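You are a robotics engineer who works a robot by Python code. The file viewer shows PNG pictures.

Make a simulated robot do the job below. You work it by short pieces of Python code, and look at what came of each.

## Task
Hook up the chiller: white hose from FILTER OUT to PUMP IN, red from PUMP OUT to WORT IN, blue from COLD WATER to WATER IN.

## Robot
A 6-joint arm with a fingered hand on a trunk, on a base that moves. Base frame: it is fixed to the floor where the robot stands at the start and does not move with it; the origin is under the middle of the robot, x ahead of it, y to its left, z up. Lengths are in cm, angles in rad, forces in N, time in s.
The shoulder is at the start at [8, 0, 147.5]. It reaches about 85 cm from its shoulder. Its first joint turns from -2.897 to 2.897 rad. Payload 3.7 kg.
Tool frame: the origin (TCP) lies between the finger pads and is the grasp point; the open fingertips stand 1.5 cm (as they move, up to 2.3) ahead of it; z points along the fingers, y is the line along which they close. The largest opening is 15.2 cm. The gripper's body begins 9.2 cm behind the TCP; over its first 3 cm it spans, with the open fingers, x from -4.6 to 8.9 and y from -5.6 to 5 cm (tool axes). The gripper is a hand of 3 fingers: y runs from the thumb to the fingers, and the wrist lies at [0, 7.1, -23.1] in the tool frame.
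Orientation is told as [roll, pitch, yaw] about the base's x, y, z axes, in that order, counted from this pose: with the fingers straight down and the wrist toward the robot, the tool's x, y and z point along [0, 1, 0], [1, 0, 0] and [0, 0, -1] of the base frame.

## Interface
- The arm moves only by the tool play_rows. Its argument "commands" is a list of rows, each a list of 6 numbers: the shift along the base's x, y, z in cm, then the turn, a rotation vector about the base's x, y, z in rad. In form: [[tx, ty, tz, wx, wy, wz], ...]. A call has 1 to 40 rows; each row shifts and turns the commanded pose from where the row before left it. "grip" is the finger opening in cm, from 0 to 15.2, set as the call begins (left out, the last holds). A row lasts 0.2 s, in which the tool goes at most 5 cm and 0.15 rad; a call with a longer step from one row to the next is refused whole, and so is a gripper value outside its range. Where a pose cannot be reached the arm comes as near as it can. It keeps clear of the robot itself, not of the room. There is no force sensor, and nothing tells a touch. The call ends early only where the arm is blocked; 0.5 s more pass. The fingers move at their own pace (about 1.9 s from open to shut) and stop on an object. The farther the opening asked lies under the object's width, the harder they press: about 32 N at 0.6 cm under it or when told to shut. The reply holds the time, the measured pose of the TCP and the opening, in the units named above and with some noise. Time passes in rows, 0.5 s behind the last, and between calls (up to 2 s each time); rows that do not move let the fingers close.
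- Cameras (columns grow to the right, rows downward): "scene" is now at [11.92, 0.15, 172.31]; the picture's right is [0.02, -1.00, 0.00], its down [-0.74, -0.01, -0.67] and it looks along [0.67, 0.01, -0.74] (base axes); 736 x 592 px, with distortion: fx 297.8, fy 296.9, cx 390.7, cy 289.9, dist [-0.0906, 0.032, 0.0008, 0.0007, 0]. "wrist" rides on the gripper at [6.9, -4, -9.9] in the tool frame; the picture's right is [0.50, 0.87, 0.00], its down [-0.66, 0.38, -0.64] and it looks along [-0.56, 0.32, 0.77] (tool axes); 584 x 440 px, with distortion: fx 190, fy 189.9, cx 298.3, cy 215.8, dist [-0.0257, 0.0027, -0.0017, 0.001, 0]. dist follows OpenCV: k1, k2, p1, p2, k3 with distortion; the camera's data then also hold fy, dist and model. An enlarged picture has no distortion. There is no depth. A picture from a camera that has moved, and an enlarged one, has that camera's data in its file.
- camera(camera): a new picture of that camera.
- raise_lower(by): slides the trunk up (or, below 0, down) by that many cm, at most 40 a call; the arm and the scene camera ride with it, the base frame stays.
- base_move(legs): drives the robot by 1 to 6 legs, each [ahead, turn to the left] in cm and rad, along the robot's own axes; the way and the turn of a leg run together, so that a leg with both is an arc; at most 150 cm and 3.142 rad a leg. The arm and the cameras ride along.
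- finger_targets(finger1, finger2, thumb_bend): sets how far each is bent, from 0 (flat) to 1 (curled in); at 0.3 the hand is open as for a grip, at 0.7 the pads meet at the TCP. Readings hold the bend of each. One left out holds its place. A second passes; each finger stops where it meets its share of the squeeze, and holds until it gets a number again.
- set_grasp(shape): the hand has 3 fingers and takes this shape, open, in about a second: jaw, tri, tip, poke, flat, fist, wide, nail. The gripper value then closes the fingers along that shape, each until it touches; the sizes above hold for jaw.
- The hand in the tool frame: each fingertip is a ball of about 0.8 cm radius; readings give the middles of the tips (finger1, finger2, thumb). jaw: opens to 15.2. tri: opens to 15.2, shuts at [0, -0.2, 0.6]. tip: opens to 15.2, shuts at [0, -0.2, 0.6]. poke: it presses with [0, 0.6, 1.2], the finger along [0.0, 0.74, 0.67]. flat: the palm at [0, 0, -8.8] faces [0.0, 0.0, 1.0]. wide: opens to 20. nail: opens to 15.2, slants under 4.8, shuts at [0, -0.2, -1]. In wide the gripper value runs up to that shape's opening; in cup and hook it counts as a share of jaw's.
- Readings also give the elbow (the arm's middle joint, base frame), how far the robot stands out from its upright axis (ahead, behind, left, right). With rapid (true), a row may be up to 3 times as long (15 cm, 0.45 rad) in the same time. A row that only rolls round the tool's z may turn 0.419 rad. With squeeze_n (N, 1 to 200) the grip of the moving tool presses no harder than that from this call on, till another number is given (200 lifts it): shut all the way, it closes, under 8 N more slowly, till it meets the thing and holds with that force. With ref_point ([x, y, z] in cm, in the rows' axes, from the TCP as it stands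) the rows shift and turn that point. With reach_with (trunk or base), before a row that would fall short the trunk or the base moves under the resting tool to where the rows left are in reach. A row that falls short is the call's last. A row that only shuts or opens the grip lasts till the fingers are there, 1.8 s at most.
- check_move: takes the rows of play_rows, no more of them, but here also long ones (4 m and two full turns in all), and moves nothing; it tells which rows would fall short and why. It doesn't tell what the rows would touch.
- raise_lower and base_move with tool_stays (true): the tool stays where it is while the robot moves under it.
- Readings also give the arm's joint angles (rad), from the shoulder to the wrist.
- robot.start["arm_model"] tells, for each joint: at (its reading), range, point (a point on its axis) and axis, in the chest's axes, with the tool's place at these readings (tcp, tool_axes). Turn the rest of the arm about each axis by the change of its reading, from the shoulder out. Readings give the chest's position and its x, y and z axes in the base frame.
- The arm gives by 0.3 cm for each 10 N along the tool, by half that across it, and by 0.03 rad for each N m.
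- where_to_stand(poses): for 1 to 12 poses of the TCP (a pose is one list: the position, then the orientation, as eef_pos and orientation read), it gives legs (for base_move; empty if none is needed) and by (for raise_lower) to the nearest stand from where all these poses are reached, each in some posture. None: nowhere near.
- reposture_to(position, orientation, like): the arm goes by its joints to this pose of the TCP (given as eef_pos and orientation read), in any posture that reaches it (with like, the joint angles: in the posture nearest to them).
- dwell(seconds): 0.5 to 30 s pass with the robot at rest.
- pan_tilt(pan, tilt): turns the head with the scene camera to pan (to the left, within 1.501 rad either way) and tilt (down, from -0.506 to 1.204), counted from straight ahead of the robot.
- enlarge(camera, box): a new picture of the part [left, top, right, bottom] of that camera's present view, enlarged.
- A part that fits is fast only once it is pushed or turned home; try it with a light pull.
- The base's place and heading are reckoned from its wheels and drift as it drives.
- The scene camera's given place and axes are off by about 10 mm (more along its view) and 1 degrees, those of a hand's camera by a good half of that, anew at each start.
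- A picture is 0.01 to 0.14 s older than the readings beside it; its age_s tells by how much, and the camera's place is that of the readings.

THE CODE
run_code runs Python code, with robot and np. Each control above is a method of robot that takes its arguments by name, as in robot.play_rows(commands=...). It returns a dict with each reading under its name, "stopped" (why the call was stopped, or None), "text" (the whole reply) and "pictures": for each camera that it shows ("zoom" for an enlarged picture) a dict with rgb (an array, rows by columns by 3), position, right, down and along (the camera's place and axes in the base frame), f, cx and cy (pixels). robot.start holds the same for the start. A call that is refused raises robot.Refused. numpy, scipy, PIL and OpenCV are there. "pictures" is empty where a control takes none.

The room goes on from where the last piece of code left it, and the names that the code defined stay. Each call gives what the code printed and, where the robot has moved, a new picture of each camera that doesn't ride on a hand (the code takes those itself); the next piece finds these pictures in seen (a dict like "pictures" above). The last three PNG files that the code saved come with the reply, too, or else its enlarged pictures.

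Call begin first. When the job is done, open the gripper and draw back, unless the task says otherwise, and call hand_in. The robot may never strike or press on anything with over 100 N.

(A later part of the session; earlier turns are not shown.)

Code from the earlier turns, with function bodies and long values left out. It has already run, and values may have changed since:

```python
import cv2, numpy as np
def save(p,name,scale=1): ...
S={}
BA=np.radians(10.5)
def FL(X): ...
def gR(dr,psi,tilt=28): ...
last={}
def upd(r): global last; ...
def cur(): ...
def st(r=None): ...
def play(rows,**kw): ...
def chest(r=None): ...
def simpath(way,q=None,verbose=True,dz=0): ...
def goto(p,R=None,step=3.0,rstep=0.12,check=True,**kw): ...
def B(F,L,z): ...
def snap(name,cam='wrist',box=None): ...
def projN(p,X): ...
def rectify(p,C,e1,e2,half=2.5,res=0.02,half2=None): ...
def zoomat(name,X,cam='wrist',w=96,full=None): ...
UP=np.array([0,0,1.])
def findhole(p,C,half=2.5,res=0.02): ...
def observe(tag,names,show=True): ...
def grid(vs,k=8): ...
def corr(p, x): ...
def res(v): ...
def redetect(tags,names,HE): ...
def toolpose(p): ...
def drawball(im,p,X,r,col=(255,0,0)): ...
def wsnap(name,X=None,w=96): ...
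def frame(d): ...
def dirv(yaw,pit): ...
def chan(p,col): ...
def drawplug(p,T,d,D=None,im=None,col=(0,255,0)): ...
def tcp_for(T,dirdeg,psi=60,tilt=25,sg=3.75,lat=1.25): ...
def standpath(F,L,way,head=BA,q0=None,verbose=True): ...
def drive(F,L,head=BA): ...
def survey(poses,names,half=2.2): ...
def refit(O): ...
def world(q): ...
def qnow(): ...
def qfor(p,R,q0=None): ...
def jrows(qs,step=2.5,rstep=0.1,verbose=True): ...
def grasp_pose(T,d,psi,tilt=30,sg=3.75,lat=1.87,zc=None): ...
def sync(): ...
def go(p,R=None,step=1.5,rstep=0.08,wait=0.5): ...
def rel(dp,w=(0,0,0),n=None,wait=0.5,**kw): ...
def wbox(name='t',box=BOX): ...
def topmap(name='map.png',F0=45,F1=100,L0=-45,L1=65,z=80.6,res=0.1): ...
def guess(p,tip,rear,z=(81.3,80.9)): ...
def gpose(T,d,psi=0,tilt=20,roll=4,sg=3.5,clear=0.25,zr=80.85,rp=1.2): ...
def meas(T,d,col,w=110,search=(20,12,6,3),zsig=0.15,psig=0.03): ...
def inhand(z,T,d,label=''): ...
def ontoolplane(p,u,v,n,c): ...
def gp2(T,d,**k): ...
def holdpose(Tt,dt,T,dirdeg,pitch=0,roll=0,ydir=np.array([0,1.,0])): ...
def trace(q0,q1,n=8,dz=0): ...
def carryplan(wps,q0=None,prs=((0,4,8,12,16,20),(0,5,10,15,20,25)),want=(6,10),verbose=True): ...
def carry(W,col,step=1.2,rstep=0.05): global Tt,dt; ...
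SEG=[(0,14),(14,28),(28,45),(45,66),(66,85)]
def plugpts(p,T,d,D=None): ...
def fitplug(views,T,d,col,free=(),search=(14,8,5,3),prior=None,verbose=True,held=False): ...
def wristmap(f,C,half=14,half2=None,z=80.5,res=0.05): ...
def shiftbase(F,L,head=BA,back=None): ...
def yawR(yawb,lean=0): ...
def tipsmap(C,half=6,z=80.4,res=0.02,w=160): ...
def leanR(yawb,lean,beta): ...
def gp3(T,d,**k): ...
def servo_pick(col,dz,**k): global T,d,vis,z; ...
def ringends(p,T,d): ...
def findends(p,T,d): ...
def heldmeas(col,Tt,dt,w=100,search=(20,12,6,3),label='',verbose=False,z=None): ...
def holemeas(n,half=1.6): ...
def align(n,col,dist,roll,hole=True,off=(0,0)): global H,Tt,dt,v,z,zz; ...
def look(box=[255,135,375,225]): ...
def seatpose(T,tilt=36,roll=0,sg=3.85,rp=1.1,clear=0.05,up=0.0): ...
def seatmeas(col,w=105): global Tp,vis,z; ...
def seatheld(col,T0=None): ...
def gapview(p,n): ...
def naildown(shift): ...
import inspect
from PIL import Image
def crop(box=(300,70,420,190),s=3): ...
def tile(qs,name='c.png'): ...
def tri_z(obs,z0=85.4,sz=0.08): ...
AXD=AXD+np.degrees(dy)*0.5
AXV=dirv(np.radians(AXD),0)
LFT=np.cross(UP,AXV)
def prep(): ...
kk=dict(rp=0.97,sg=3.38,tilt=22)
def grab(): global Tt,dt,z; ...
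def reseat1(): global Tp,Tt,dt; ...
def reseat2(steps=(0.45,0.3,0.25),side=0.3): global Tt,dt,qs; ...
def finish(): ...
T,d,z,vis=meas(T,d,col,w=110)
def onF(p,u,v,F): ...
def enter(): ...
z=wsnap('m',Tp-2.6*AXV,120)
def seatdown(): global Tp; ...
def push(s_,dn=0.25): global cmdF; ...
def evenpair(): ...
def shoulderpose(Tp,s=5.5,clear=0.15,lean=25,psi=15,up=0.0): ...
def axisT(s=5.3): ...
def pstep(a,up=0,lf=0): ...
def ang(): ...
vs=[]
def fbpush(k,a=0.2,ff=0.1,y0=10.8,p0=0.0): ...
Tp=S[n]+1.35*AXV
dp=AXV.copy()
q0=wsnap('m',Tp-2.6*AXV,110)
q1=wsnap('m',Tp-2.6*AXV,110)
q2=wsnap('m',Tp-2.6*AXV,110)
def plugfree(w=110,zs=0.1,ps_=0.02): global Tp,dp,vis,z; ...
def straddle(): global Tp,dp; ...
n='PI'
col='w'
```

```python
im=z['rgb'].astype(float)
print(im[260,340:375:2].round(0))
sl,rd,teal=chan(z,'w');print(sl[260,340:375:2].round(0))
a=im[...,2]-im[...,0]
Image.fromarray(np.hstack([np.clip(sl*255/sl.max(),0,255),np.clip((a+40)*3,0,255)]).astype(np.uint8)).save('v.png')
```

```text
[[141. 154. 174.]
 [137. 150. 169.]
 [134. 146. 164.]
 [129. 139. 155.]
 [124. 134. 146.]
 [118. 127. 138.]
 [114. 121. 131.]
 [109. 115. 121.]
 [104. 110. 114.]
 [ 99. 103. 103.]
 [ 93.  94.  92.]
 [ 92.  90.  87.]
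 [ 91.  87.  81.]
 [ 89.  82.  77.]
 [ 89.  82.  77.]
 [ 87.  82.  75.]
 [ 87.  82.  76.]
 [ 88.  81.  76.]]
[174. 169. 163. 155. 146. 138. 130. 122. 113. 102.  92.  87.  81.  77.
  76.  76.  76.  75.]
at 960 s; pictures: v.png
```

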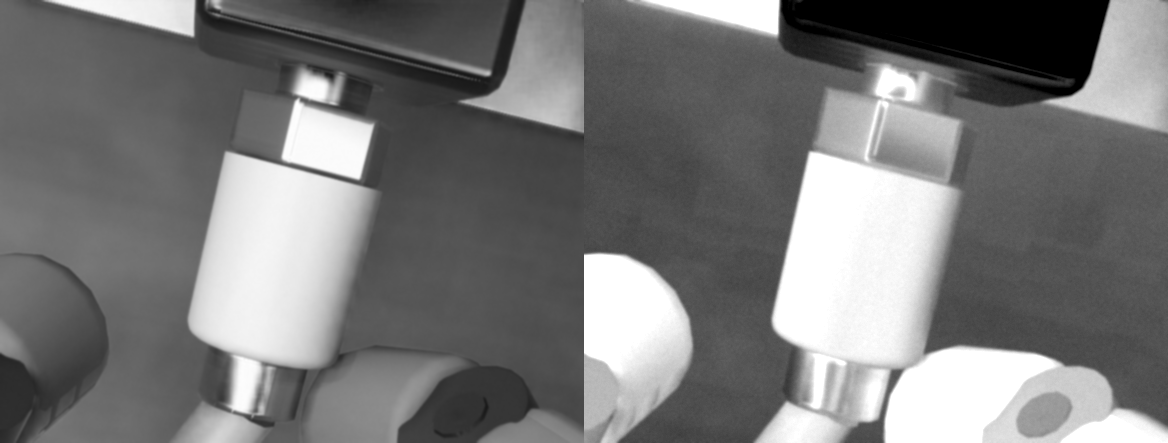

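```python
src=inspect.getsource(fitplug)
src=src.replace("j=sc.argmax(1);best=sc.max(1)\n","""j=sc.argmax(1);best=sc.max(1)
            if col=='w':
                t2=np.arange(-W,W+14.01,0.25);pf=cv2.GaussianBlur(cv2.remap(sl,(a[:,0,None]+nn[:,0,None]*t2).astype(np.float32),(a[:,1,None]+nn[:,1,None]*t2).astype(np.float32),cv2.INTER_LINEAR,borderMode=cv2.BORDER_REPLICATE),(9,1),2)
                for i_ in range(28):
                    if best[i_]<8.5:
                        out_=np.median(pf[i_,-16:]);k_=np.where(pf[i_]>out_+4.5)[0]
                        if len(k_) and 0<k_[-1]<len(ts)-1 and pf[i_,0]>out_+6: j[i_]=k_[-1];best[i_]=6
                        else: best[i_]=0
""")
fitplug_old=fitplug
exec(src)
print(SEG)
plugfree();save(vis,'v.png');print(FL(Tp-S[n]))
```

```text
[(0, 14), (14, 28), (28, 45), (45, 66), (66, 85)]
n 47 depth 1.18 yaw 9.3 pitch 0.1 tip in tool [ 5.238 -2.513  3.185] dir [ 0.882 -0.223  0.415]  f1 s=5.73 lat=-1.76 up=0.26 | f2 s=10.35 lat=-2.37 up=-1.94 | th s=5.43 lat=2.64 up=0.41 |
[1.183 0.103 0.026]
at 960 s; pictures: v.png
```

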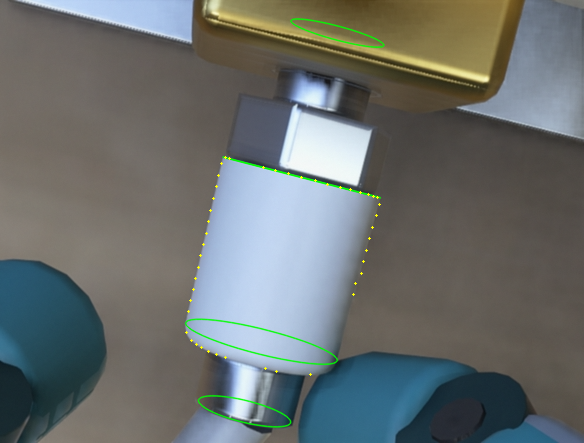

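```python
def cage():
    global vs
    tp,R=z['tool'];w=tp+R@np.array(last['fingertips'][0])-Tp;lf=np.cross(UP,dp);lf/=np.linalg.norm(lf);up=np.cross(dp,lf)
    rel((-w@dp-5.62)*AXV+(-1.33-w@lf)*LFT+(0.15-w@up)*UP)
    upd(robot.finger_targets(thumb_bend=0.635));vs=[]
    plugfree();vs.append(vis)
    pstep(0.35)
    upd(robot.finger_targets(finger1=0.73,thumb_bend=0.66));print(last['fingertips'],FL(last['eef_pos']))
    plugfree();vs.append(vis)
    tile([v[:,100:520] for v in vs])
cage()
```

```text
n 36 depth 1.01 yaw 8.7 pitch 0.3 tip in tool [ 5.292 -2.097  3.041] dir [ 0.886 -0.212  0.412]  f1 s=5.53 lat=-1.45 up=0.13 | f2 s=10.23 lat=-2.07 up=-2.01 | th s=5.61 lat=1.27 up=0.11 |
[0.69, 0.38, 0.71] [0.01, -2.16, 0.61] [85.126 29.857 86.07 ]
n 35 depth 1.05 yaw 8.6 pitch 0.6 tip in tool [ 5.073 -2.112  3.035] dir [ 0.889 -0.21   0.407]  f1 s=5.37 lat=-1.42 up=0.14 | f2 s=10.04 lat=-2.17 up=-1.88 | th s=5.48 lat=1.21 up=0.23 |
[[0.61, 0.37, 0.22], [-4.08, 2.3, 0.64], [0.0, -1.9, 0.73]] [85.105 29.851 85.65 ]
n 39 depth 1.18 yaw 9.4 pitch -0.2 tip in tool [ 5.101 -2.049  2.867] dir [ 0.882 -0.222  0.417]  f1 s=5.60 lat=-1.25 up=0.34 | f2 s=9.99 lat=-1.97 up=-2.14 | th s=5.42 lat=1.10 up=-0.13 |
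at 965 s; pictures: scene, c.png
```

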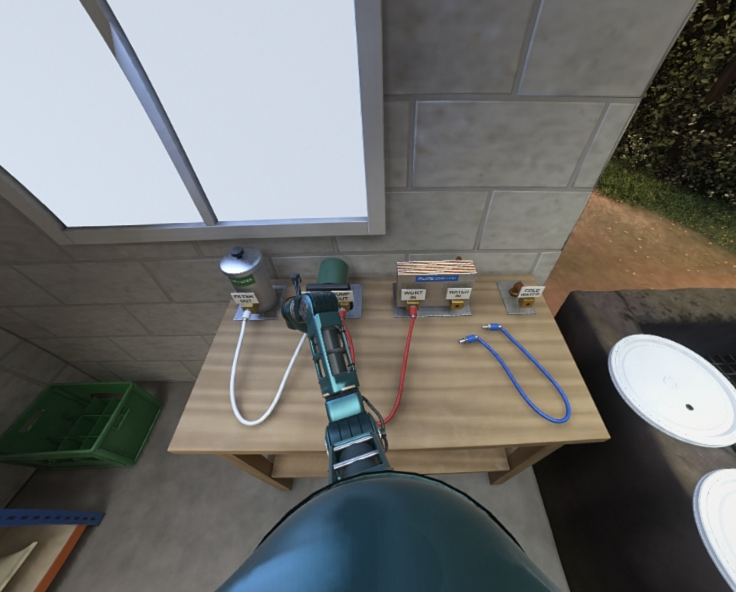

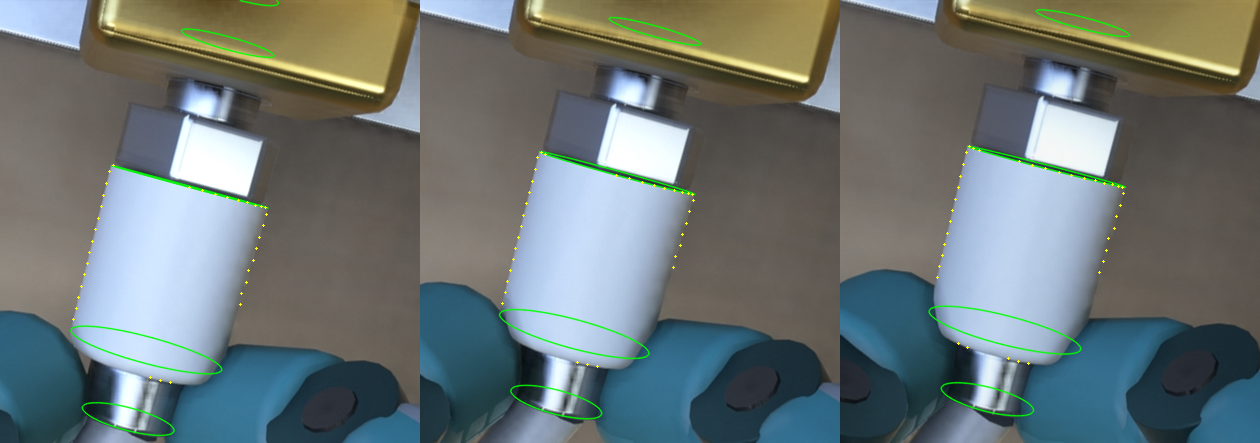

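```python
vs=[]
fbpush(4,a=0.25,ff=0.06,y0=10.4)
tile([v[:,100:520] for v in vs])
```

```text
[0.61, 0.37, 0.22] [0.0, -1.9, 0.73] [85.127 29.806 85.67 ]
n 38 depth 1.18 yaw 9.6 pitch -0.6 tip in tool [ 5.059 -2.064  2.881] dir [ 0.878 -0.223  0.423]  f1 s=5.58 lat=-1.26 up=0.33 | f2 s=9.95 lat=-1.97 up=-2.18 | th s=5.39 lat=1.09 up=-0.14 |
   depth 1.18
[0.39, 0.18, 0.44] [-0.02, -2.08, 0.72] [85.38  29.688 85.94 ]
n 40 depth 1.00 yaw 8.6 pitch 0.5 tip in tool [ 4.859 -2.14   2.98 ] dir [ 0.891 -0.209  0.404]  f1 s=5.49 lat=-1.24 up=0.34 | f2 s=9.83 lat=-2.26 up=-1.81 | th s=5.27 lat=1.05 up=0.16 |
   depth 1.0
[0.58, 0.42, 0.28] [-0.02, -1.94, 0.8] [85.349 29.633 85.79 ]
n 41 depth 1.09 yaw 11.6 pitch 0.7 tip in tool [ 4.904 -2.232  2.9  ] dir [ 0.88  -0.258  0.399]  f1 s=5.53 lat=-1.32 up=0.46 | f2 s=9.98 lat=-1.84 up=-1.86 | th s=5.25 lat=1.11 up=-0.00 |
   depth 1.09
[0.58, 0.42, 0.28] [-0.02, -1.94, 0.8] [85.684 29.682 85.91 ]
n 38 depth 1.44 yaw 11.4 pitch -0.0 tip in tool [ 4.897 -2.219  2.943] dir [ 0.877 -0.255  0.408]  f1 s=5.54 lat=-1.32 up=0.45 | f2 s=9.96 lat=-1.85 up=-1.91 | th s=5.26 lat=1.11 up=-0.01 |
   depth 1.44
at 969 s; pictures: scene, c.png
```

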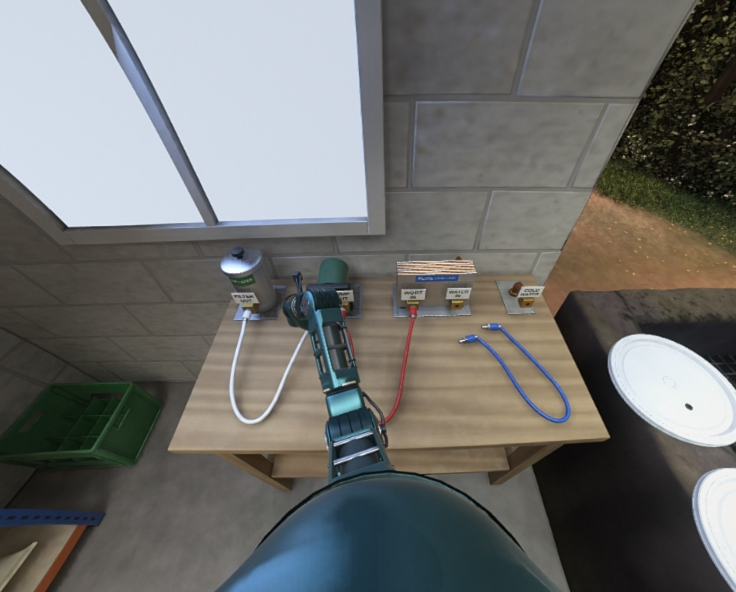

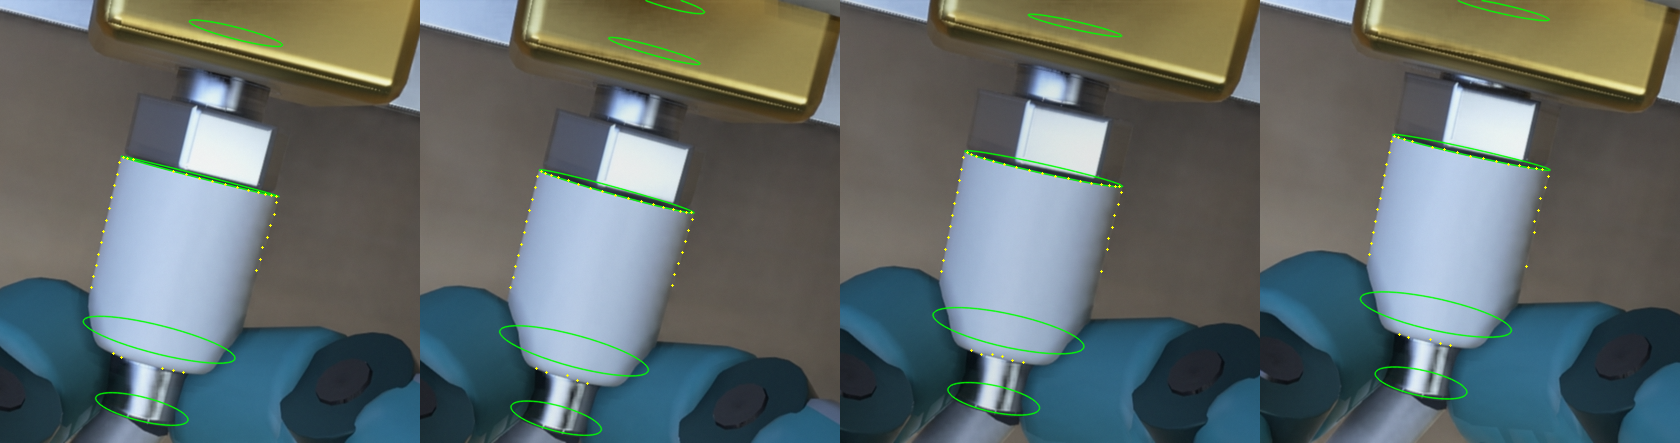

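```python
vs=[]
fbpush(2,a=0.2,ff=0.05,y0=10.6)
tile([v[:,100:520] for v in vs])
```

```text
[0.37, 0.23, 0.47] [-0.06, -2.16, 0.73] [85.866 29.567 86.16 ]
n 30 depth 1.51 yaw 10.1 pitch -0.1 tip in tool [ 4.739 -2.235  3.128] dir [ 0.882 -0.231  0.411]  f1 s=5.52 lat=-1.27 up=0.43 | f2 s=9.85 lat=-2.15 up=-1.71 | th s=5.24 lat=1.15 up=0.27 |
   depth 1.51
[0.37, 0.23, 0.47] [-0.04, -1.98, 0.76] [85.868 29.577 86.17 ]
n 33 depth 1.45 yaw 10.1 pitch 0.0 tip in tool [ 4.761 -2.224  3.11 ] dir [ 0.885 -0.231  0.404]  f1 s=5.52 lat=-1.26 up=0.45 | f2 s=9.87 lat=-2.14 up=-1.66 | th s=5.26 lat=0.98 up=0.25 |
   depth 1.45
at 971 s; pictures: scene, c.png
```

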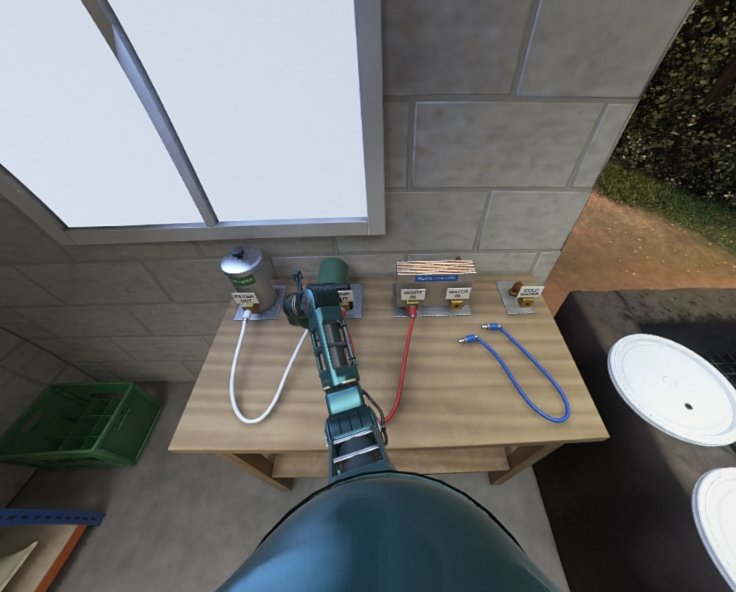

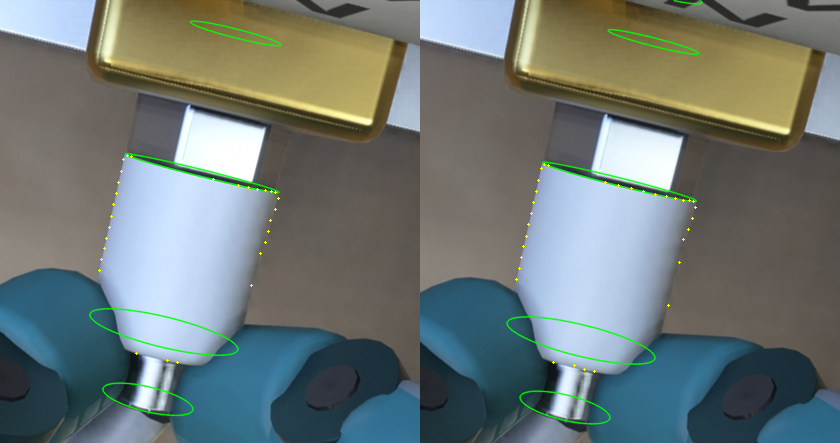

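```python
def letgo(sur=0.8):
    rel(-sur*AXV-0.2*UP);q0=wsnap('m',Tp-2.6*AXV,110);print(FL(last['eef_pos']))
    rel(-0.35*AXV-0.1*UP);q1=wsnap('m',Tp-2.6*AXV,110);print(FL(last['eef_pos']))
    upd(robot.finger_targets(finger1=0.665,thumb_bend=0.54))
    rel(-0.3*AXV-0.2*LFT+[0,0,0.3]);rel([0,0,2.5]-0.5*AXV)
    q2=wsnap('m',Tp-2.6*AXV,110)
    tile([q0,q1,q2],'v.png');return q2
qPI=letgo()
rel([0,0,3.5]-2*AXV)
n='PO';col='r'
straddle()
```

```text
[85.757 29.638 86.1  ]
[85.634 29.631 86.02 ]
   [77.4 35.9 91.9] [-0.151  0.433  0.     1.836  0.588 -1.551  2.017] minmargin 0.46 sing 1.48 True
   [79.4 36.3 85.9] [-0.145  0.409  0.     1.624  0.607 -1.359  1.879] minmargin 0.52 sing 1.36 True
   [81.3 36.6 85.9] [-0.139  0.466  0.     1.528  0.616 -1.329  1.852] minmargin 0.68 sing 1.33 True
at [82.588 21.334 91.819] err [-0.046  0.132 -0.036] [ 0.209 -0.217  0.25 ] None
at [84.708 21.046 87.944] err [ 0.074 -0.159 -0.112] [-0.331  0.085  0.024] None
n 62 depth 1.17 yaw 9.8 pitch -0.0 tip in tool [ 4.354 -2.641  5.232] dir [ 0.879 -0.222  0.422]  f1 s=5.78 lat=-2.09 up=2.40 | f2 s=10.45 lat=-2.73 up=0.20 | th s=5.44 lat=2.31 up=2.55 |
code54:8: RuntimeWarning: invalid value encountered in arccos
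  a0=np.arccos(D['R']/rho);P=[];Q=[];K=[]
n 56 depth 1.11 yaw 10.8 pitch 2.1 tip in tool [ 5.184 -2.563  3.187] dir [ 0.889 -0.244  0.387]  f1 s=5.65 lat=-1.71 up=0.43 | f2 s=10.18 lat=-2.25 up=-1.41 | th s=5.22 lat=2.69 up=0.56 |
at 987 s; pictures: scene, v.png, c.png
```

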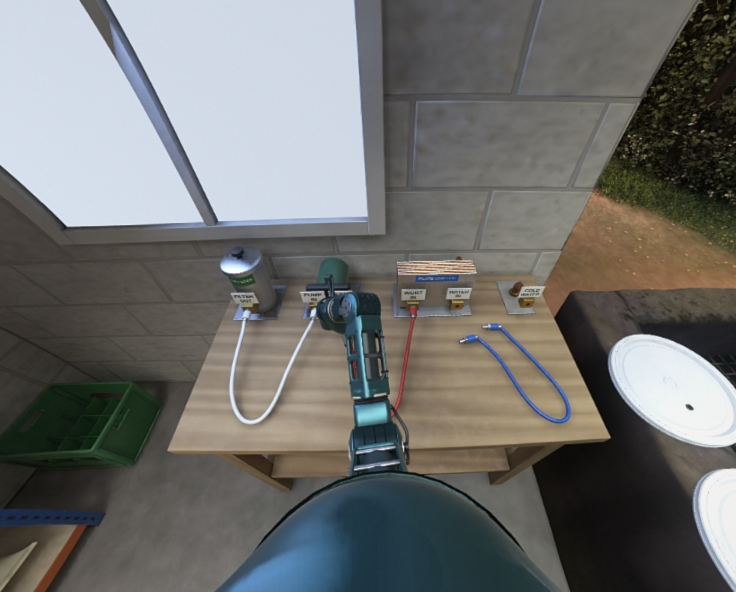

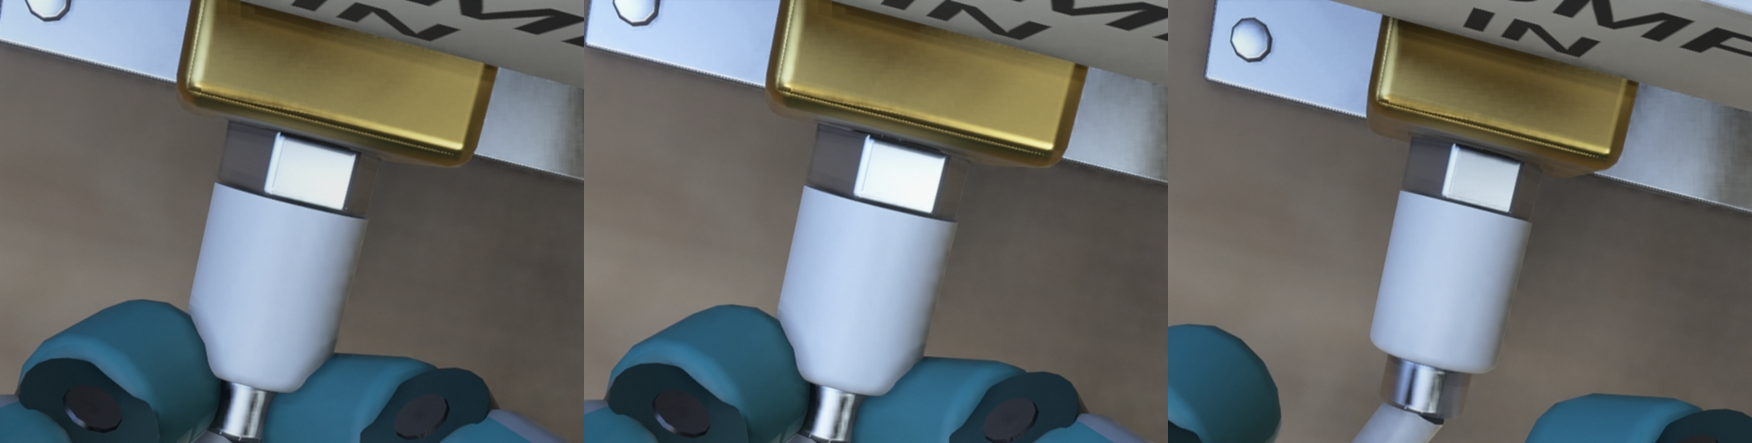

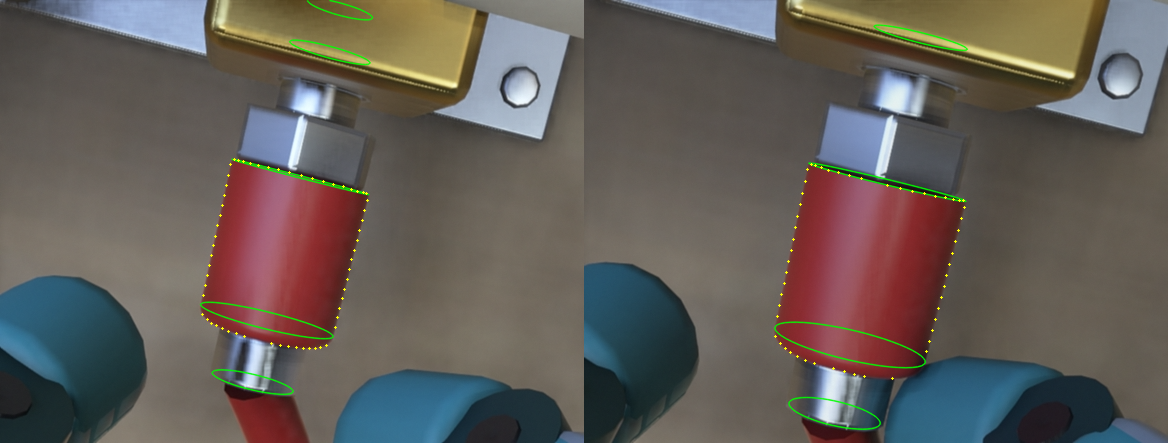

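```python
cage()
vs=[]
fbpush(4,a=0.25,ff=0.06,y0=10.5)
tile([v[:,100:520] for v in vs],'v.png')
```

```text
n 52 depth 1.05 yaw 9.5 pitch 2.3 tip in tool [ 5.36  -2.176  3.025] dir [ 0.897 -0.224  0.382]  f1 s=5.66 lat=-1.52 up=0.38 | f2 s=10.15 lat=-2.05 up=-1.53 | th s=5.75 lat=1.24 up=0.21 |
[0.77, 0.34, 0.37] [-0.02, -2.11, 0.63] [84.969 21.872 85.63 ]
n 54 depth 1.03 yaw 9.6 pitch 2.1 tip in tool [ 5.228 -2.118  2.916] dir [ 0.897 -0.223  0.382]  f1 s=5.52 lat=-1.31 up=0.47 | f2 s=10.05 lat=-2.04 up=-1.63 | th s=5.58 lat=1.26 up=0.16 |
[[0.75, 0.4, 0.42], [-4.02, 2.26, 0.63], [-0.06, -1.79, 0.8]] [84.956 21.915 85.76 ]
n 52 depth 1.10 yaw 9.8 pitch 3.2 tip in tool [ 5.18  -2.029  3.036] dir [ 0.902 -0.228  0.368]  f1 s=5.51 lat=-1.27 up=0.63 | f2 s=10.16 lat=-1.90 up=-1.43 | th s=5.60 lat=1.05 up=0.19 |
[0.58, 0.27, 0.29] [-0.01, -1.96, 0.63] [85.253 21.707 85.85 ]
n 50 depth 0.96 yaw 9.4 pitch 2.1 tip in tool [ 4.991 -2.093  2.967] dir [ 0.9   -0.219  0.378]  f1 s=5.50 lat=-1.26 up=0.64 | f2 s=9.94 lat=-2.09 up=-1.54 | th s=5.41 lat=1.05 up=0.32 |
   depth 0.96
[0.6, 0.28, 0.5] [0.08, -1.97, 0.83] [85.239 21.74  86.03 ]
n 49 depth 1.11 yaw 10.1 pitch 1.3 tip in tool [ 4.904 -2.107  3.192] dir [ 0.893 -0.227  0.389]  f1 s=5.43 lat=-1.25 up=0.63 | f2 s=10.12 lat=-2.17 up=-1.42 | th s=5.26 lat=1.05 up=0.34 |
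   depth 1.11
[0.57, 0.34, 0.3] [-0.01, -1.98, 0.61] [85.376 21.603 86.25 ]
n 46 depth 1.12 yaw 10.4 pitch -1.2 tip in tool [ 4.761 -2.141  3.215] dir [ 0.875 -0.228  0.427]  f1 s=5.48 lat=-1.34 up=0.64 | f2 s=9.82 lat=-2.07 up=-1.75 | th s=5.32 lat=1.05 up=0.37 |
   depth 1.12
[0.57, 0.38, 0.45] [-0.03, -2.03, 0.96] [85.433 21.745 86.12 ]
n 47 depth 1.24 yaw 9.1 pitch 0.8 tip in tool [ 4.816 -2.089  3.221] dir [ 0.895 -0.213  0.393]  f1 s=5.41 lat=-1.42 up=0.69 | f2 s=9.93 lat=-2.32 up=-1.40 | th s=5.24 lat=1.06 up=0.23 |
   depth 1.24
at 996 s; pictures: scene, c.png, v.png
```

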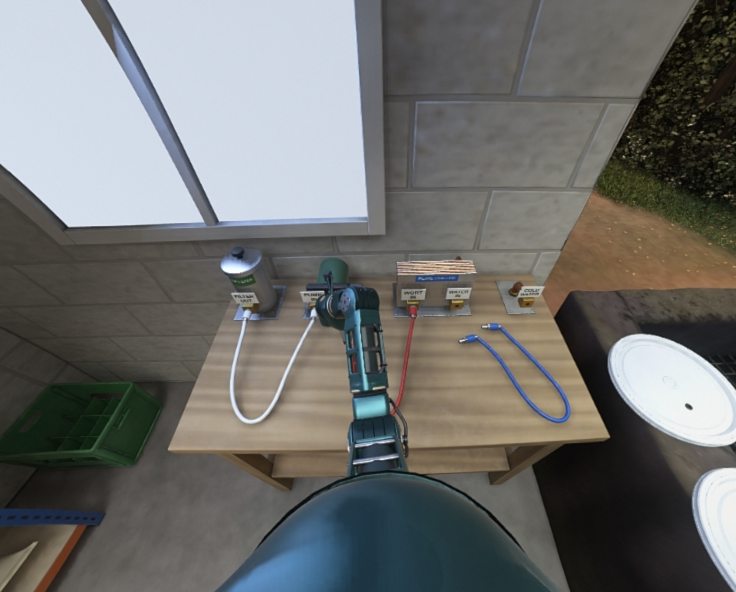

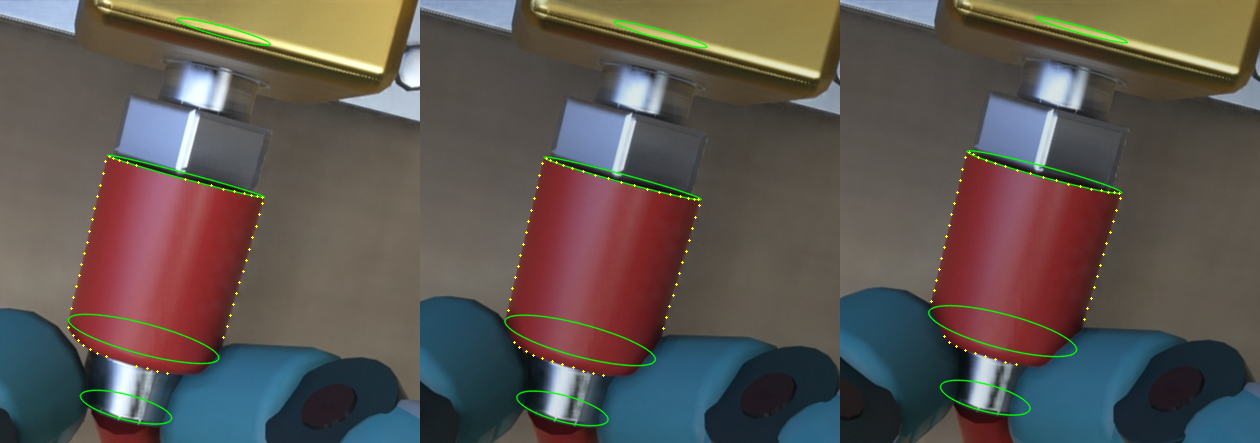

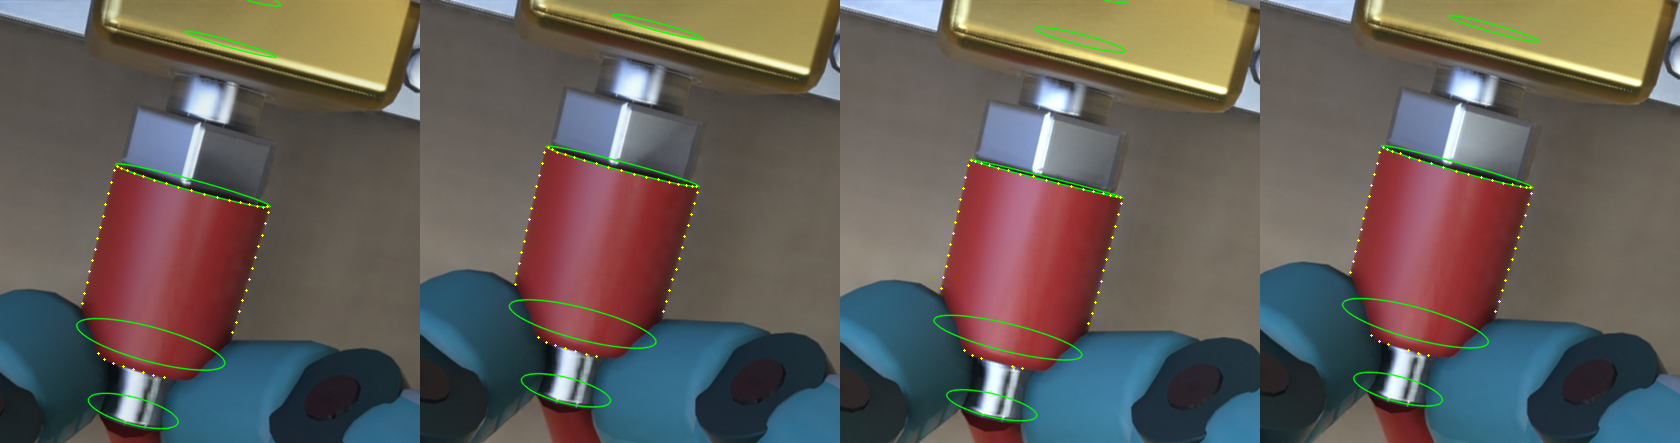

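```python
vs=[]
fbpush(2,a=0.2,ff=0.05,y0=10.5)
tile([v[:,100:520] for v in vs],'v.png')
```

```text
[0.57, 0.38, 0.45] [-0.01, -1.96, 0.77] [85.829 21.519 86.25 ]
n 47 depth 1.66 yaw 10.5 pitch -0.2 tip in tool [ 4.756 -2.166  3.3  ] dir [ 0.882 -0.231  0.41 ]  f1 s=5.45 lat=-1.40 up=0.68 | f2 s=9.94 lat=-2.21 up=-1.49 | th s=5.29 lat=1.01 up=0.39 |
   depth 1.66
at 997 s; pictures: scene, v.png
```

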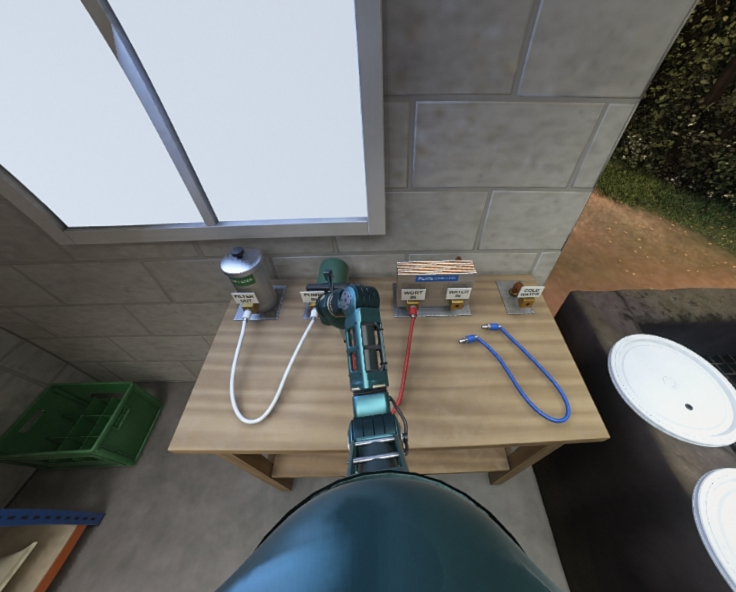

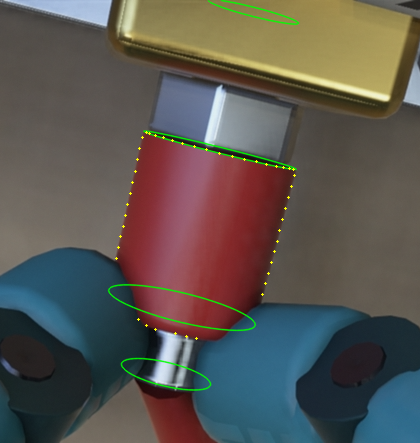

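```python
vs=[];fbpush(1,a=0.2,ff=0.03,y0=10.5)
qPO=letgo(0.75)
rel([0,0,1.5])
def inspect_(n_,dz=0):
    Rv=yawR(-120+(AXD-np.degrees(BA)),22);cam=S[n_]-0.3*AXV+[0,0,16.5+dz]
    pv=cam-Rv@np.array([6.9,-4,-9.9]);go(pv,Rv,step=2.5)
    q=wsnap('i',S[n_]-1.0*AXV,97);return q
ins=[inspect_(n_) for n_ in ('FO','PI','PO','WO')]
tile([q['rgb'][40:400,100:500] for q in ins])
```

```text
[0.57, 0.38, 0.45] [-0.01, -1.96, 0.77] [85.866 21.502 86.26 ]
n 46 depth 1.68 yaw 10.7 pitch -0.3 tip in tool [ 4.745 -2.182  3.293] dir [ 0.882 -0.234  0.408]  f1 s=5.44 lat=-1.40 up=0.69 | f2 s=9.94 lat=-2.20 up=-1.47 | th s=5.28 lat=1.01 up=0.40 |
   depth 1.68
[85.809 21.523 86.25 ]
[85.763 21.491 86.26 ]
at [86.34  50.639 89.513] err [ 0.055  0.161 -0.123] [-0.01   0.086  0.121] None
at [86.305 30.31  89.715] err [ 0.049 -0.088  0.014] [0.041 0.124 0.183] None
at [86.13  22.579 89.871] err [-0.054  0.134  0.138] [ 0.034  0.064 -0.379] None
at [86.342  2.099 89.81 ] err [0.068 0.094 0.007] [0.015 0.047 0.171] None
at 1016 s; pictures: scene, v.png, c.png
```

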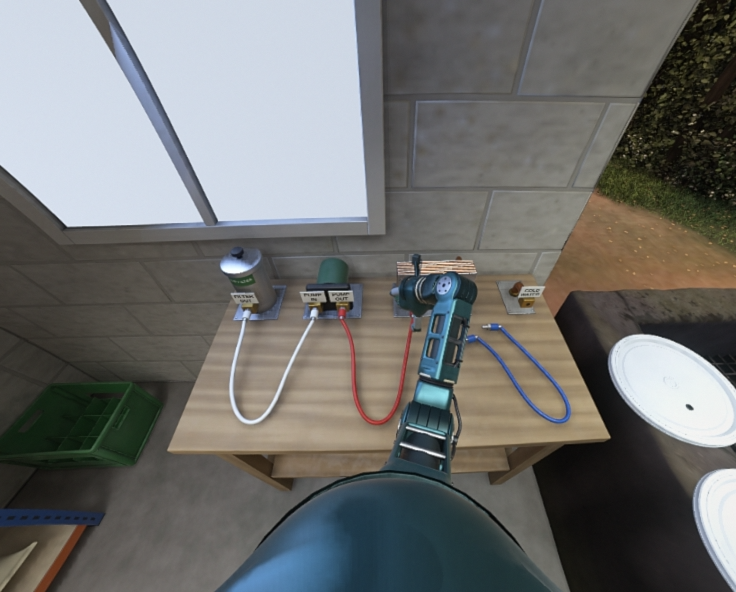

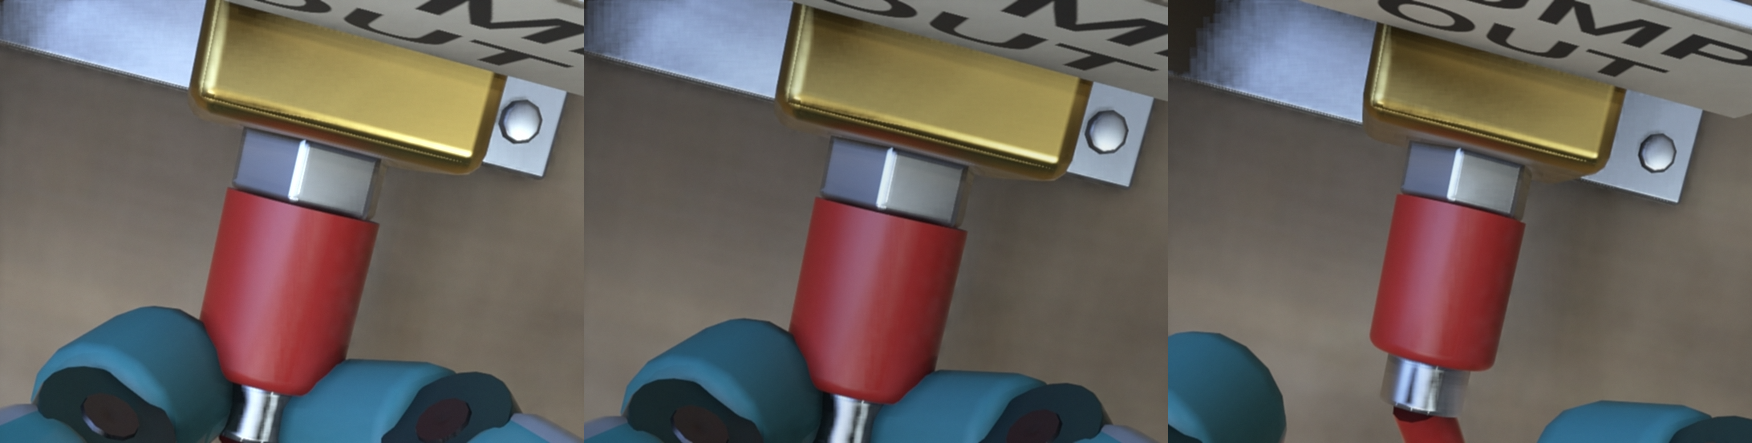

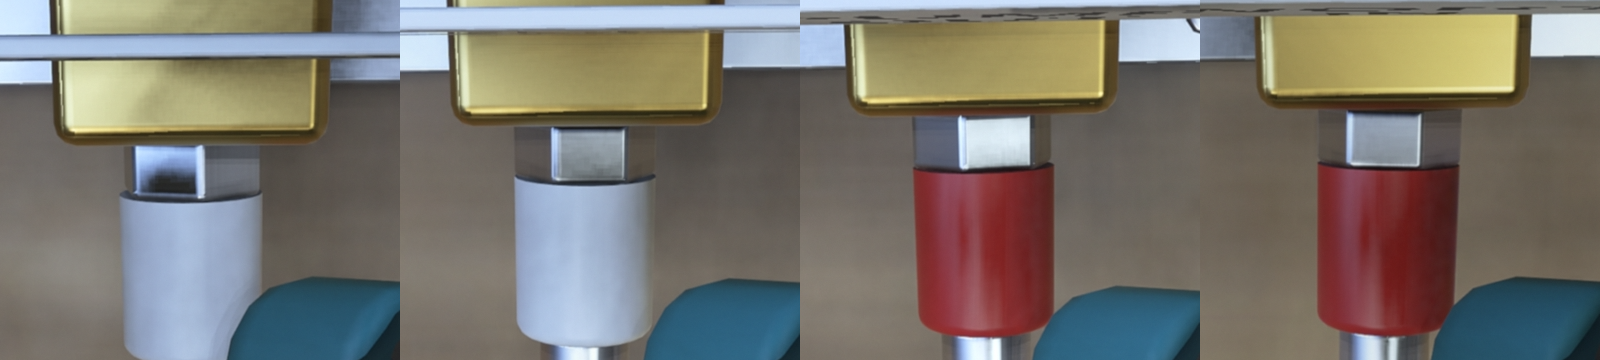

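```python
go(B(78,4,93),gR(10.5,10,30),step=2.5)
topmap()
Tt0,dt0=np.array([3.07,-0.97,2.25]),np.array([0.93,0.05,0.365]);dt0/=np.linalg.norm(dt0)
for L in (-10,-14,-18):
  for h in (138,142):
    way=[(B(76,-29,85),yawR(-75,3),h),(B(76,-29,79.8),yawR(-75,3),h),(B(75,-30,89),yawR(-85,3),h),(B(69,-31,80),yawR(-95,3),h)]
    m1=standpath(24.0,L,way,verbose=False)
    pg,Rg=gp3(B(85,-31,81),dirv(np.radians(25),0),**kk)
    way=[(pg+[0,0,5],Rg,h-5),(pg,Rg,h-5),holdpose(Tt0,dt0,S['CW']-5*AXV,AXD,0,8)+(h-5,),holdpose(Tt0,dt0,S['CW']+2*AXV,AXD,0,8)+(h-5,)]
    m2=standpath(24.0,L,way,verbose=False)
    print(L,h,round(m1,2),round(m2,2))
```

```text
CHECK: would fall short: row 9 (row 9: joint 5 at its end (1 is at the shoulder); short by 0.7 cm and 0.035 rad; the last pose is in reach with the trunk moved by 5.0 cm; with reach_with the robot looks for a place from which the rows are in reach)
fingertips at the last pose, as now bent (base frame): [[77.7, 17.8, 93.1], [73.8, 14.7, 90.5], [75.0, 21.8, 92.0]]
Traceback (most recent call last):
  File "code221", line 1, in <module>
    go(B(78,4,93),gR(10.5,10,30),step=2.5)
    ~~^^^^^^^^^^^^^^^^^^^^^^^^^^^^^^^^^^^^
  File "code32", line 13, in go
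    if w and str(w).startswith('row'): print('CHECK:',c['text']); raise RuntimeError('short')
                                                                  ^^^^^^^^^^^^^^^^^^^^^^^^^^^
RuntimeError: short
at 1016 s; pictures: scene
```

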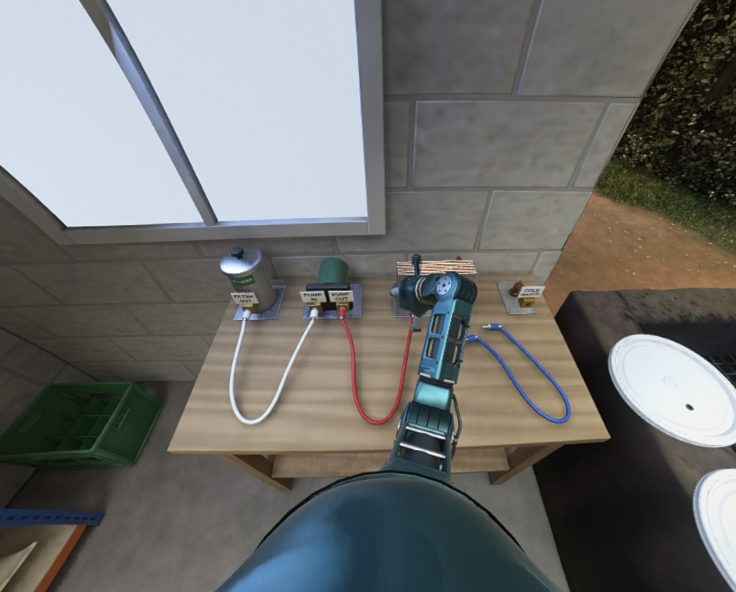

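```python
rel(-4*AXV+[0,0,1.0],n=3)
r=upd(robot.raise_lower(by=10));st();print(chest()[0])
pt,Rt=B(69,7.5,96),gR(10.5,10,38)
simpath([(pt,Rt)])
go(pt,Rt,step=2.5)
Tt0,dt0=np.array([3.07,-0.97,2.25]),np.array([0.93,0.05,0.365]);dt0/=np.linalg.norm(dt0)
for L in (-10,-14,-18):
  for h in (138,142):
    way=[(B(76,-29,85),yawR(-75,3),h),(B(76,-29,79.8),yawR(-75,3),h),(B(75,-30,89),yawR(-85,3),h),(B(69,-31,80),yawR(-95,3),h)]
    m1=standpath(24.0,L,way,verbose=False)
    pg,Rg=gp3(B(85,-31,81),dirv(np.radians(25),0),**kk)
    way=[(pg+[0,0,5],Rg,h-5),(pg,Rg,h-5),holdpose(Tt0,dt0,S['CW']-5*AXV,AXD,0,8)+(h-5,),holdpose(Tt0,dt0,S['CW']+2*AXV,AXD,0,8)+(h-5,)]
    m2=standpath(24.0,L,way,verbose=False)
    print(L,h,round(m1,2),round(m2,2))
```

```text
t 1019.5 pos [80.46, 16.89, 100.6] ori [0.34, 0.19, -1.874] q [0.321, 0.44, 0.0, 1.765, 0.81, -1.625, 1.92] stopped None
[ 21.65  13.81 137.44]
   [66.5 19.9 96. ] [ 0.335 -0.046  0.     2.21   0.853 -1.835  1.178] minmargin 0.17 sing 1.66 True
at [69.066  7.404 96.039] err [ 0.066 -0.096  0.039] [-0.061  0.073  0.028] None
-10 138 -9 -9
-10 142 -9 -9
-14 138 -9 0.1
-14 142 -9 -9
-18 138 -0.0 0.09
-18 142 -9 0.2
at 1022 s; pictures: scene
```

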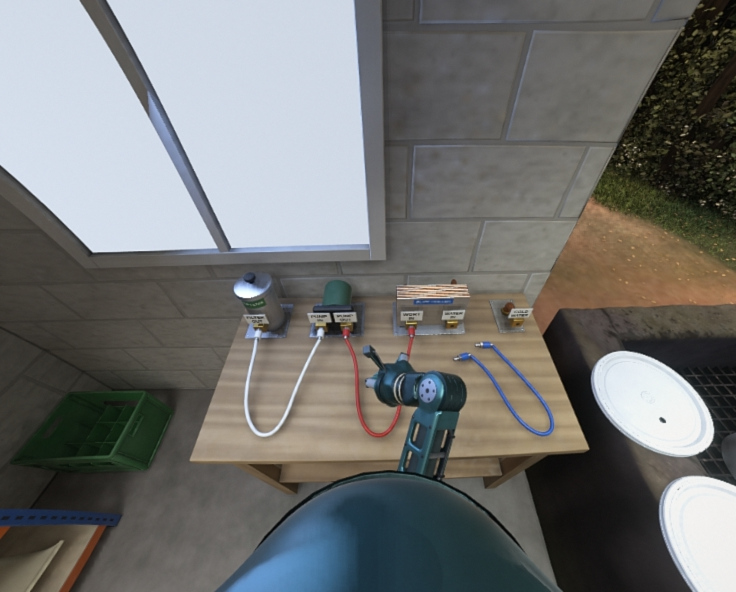

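```python
for L in (-10,-14,-17):
  for h in (128,133,138):
    way=[holdpose(Tt0,dt0,S['CW']-5*AXV,AXD,0,8)+(h,),holdpose(Tt0,dt0,S['CW']+2*AXV,AXD,0,8)+(h,)]
    m2=standpath(24.0,L,way,verbose=False)
    out=[]
    for yaw,lean in ((-70,3),(-80,3),(-80,10),(-95,3)):
        way=[(B(77,-28.5,84),yawR(yaw,lean),h),(B(77,-28.5,79.8),yawR(yaw,lean),h),(B(76,-28,88.5),yawR(-100,5),h)]
        out.append(round(float(standpath(24.0,L,way,verbose=False)),2))
    out2=[]
    for dr in (0,10,20):
        pg,Rg=gp3(B(85,-27,81),dirv(np.radians(dr),0),**kk)
        out2.append(round(float(standpath(24.0,L,[(pg+[0,0,4],Rg,h),(pg,Rg,h)],verbose=False)),2))
    print(L,h,'insert',round(m2,2),'pinch',out,'pick',out2)
```

```text
-10 128 insert 0.08 pinch [-0.18, -0.12, -0.11, -0.09] pick [0.2, 0.11, 0.02]
-10 133 insert -9 pinch [-0.01, 0.02, 0.02, 0.02] pick [0.32, 0.22, 0.15]
-10 138 insert -9 pinch [-9.0, -9.0, 0.15, -9.0] pick [0.46, 0.37, -9.0]
-14 128 insert 0.07 pinch [-0.2, -0.13, -0.1, -0.08] pick [0.23, 0.12, 0.03]
-14 133 insert 0.2 pinch [-0.05, 0.01, 0.03, 0.03] pick [0.35, 0.24, 0.15]
-14 138 insert -9 pinch [-9.0, -9.0, 0.16, 0.16] pick [0.48, 0.37, 0.29]
-17 128 insert 0.08 pinch [-0.2, -0.12, -0.09, -0.06] pick [0.25, 0.14, 0.04]
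-17 133 insert 0.21 pinch [-0.05, 0.01, 0.04, 0.05] pick [0.37, 0.26, 0.16]
-17 138 insert -9 pinch [-9.0, 0.18, 0.18, 0.18] pick [0.5, 0.39, 0.3]
at 1022 s; pictures: none, as the robot has not moved
```

```python
shiftbase(24.0,-9.5)
r=robot.pan_tilt(pan=-0.9,tilt=1.0);upd(r)
sc=robot.camera(camera='scene')['pictures']['scene'];save(sc,'s.png',2)
upd(robot.pan_tilt(pan=0.0,tilt=0.834))
```

```text
legs 1.5904624831467258 -19.112222562877253 -1.572202911687322
t 1031.6 pos [69.9, -0.36, 96.05] ori [0.656, -0.109, -1.276] q [0.333, -0.04, 0.0, 2.21, 0.852, -1.838, 1.182] stopped None
[25.23, -4.73, 0.137] [ 23.255  -9.68  137.32 ]
at 1035 s; pictures: scene, s.png
```

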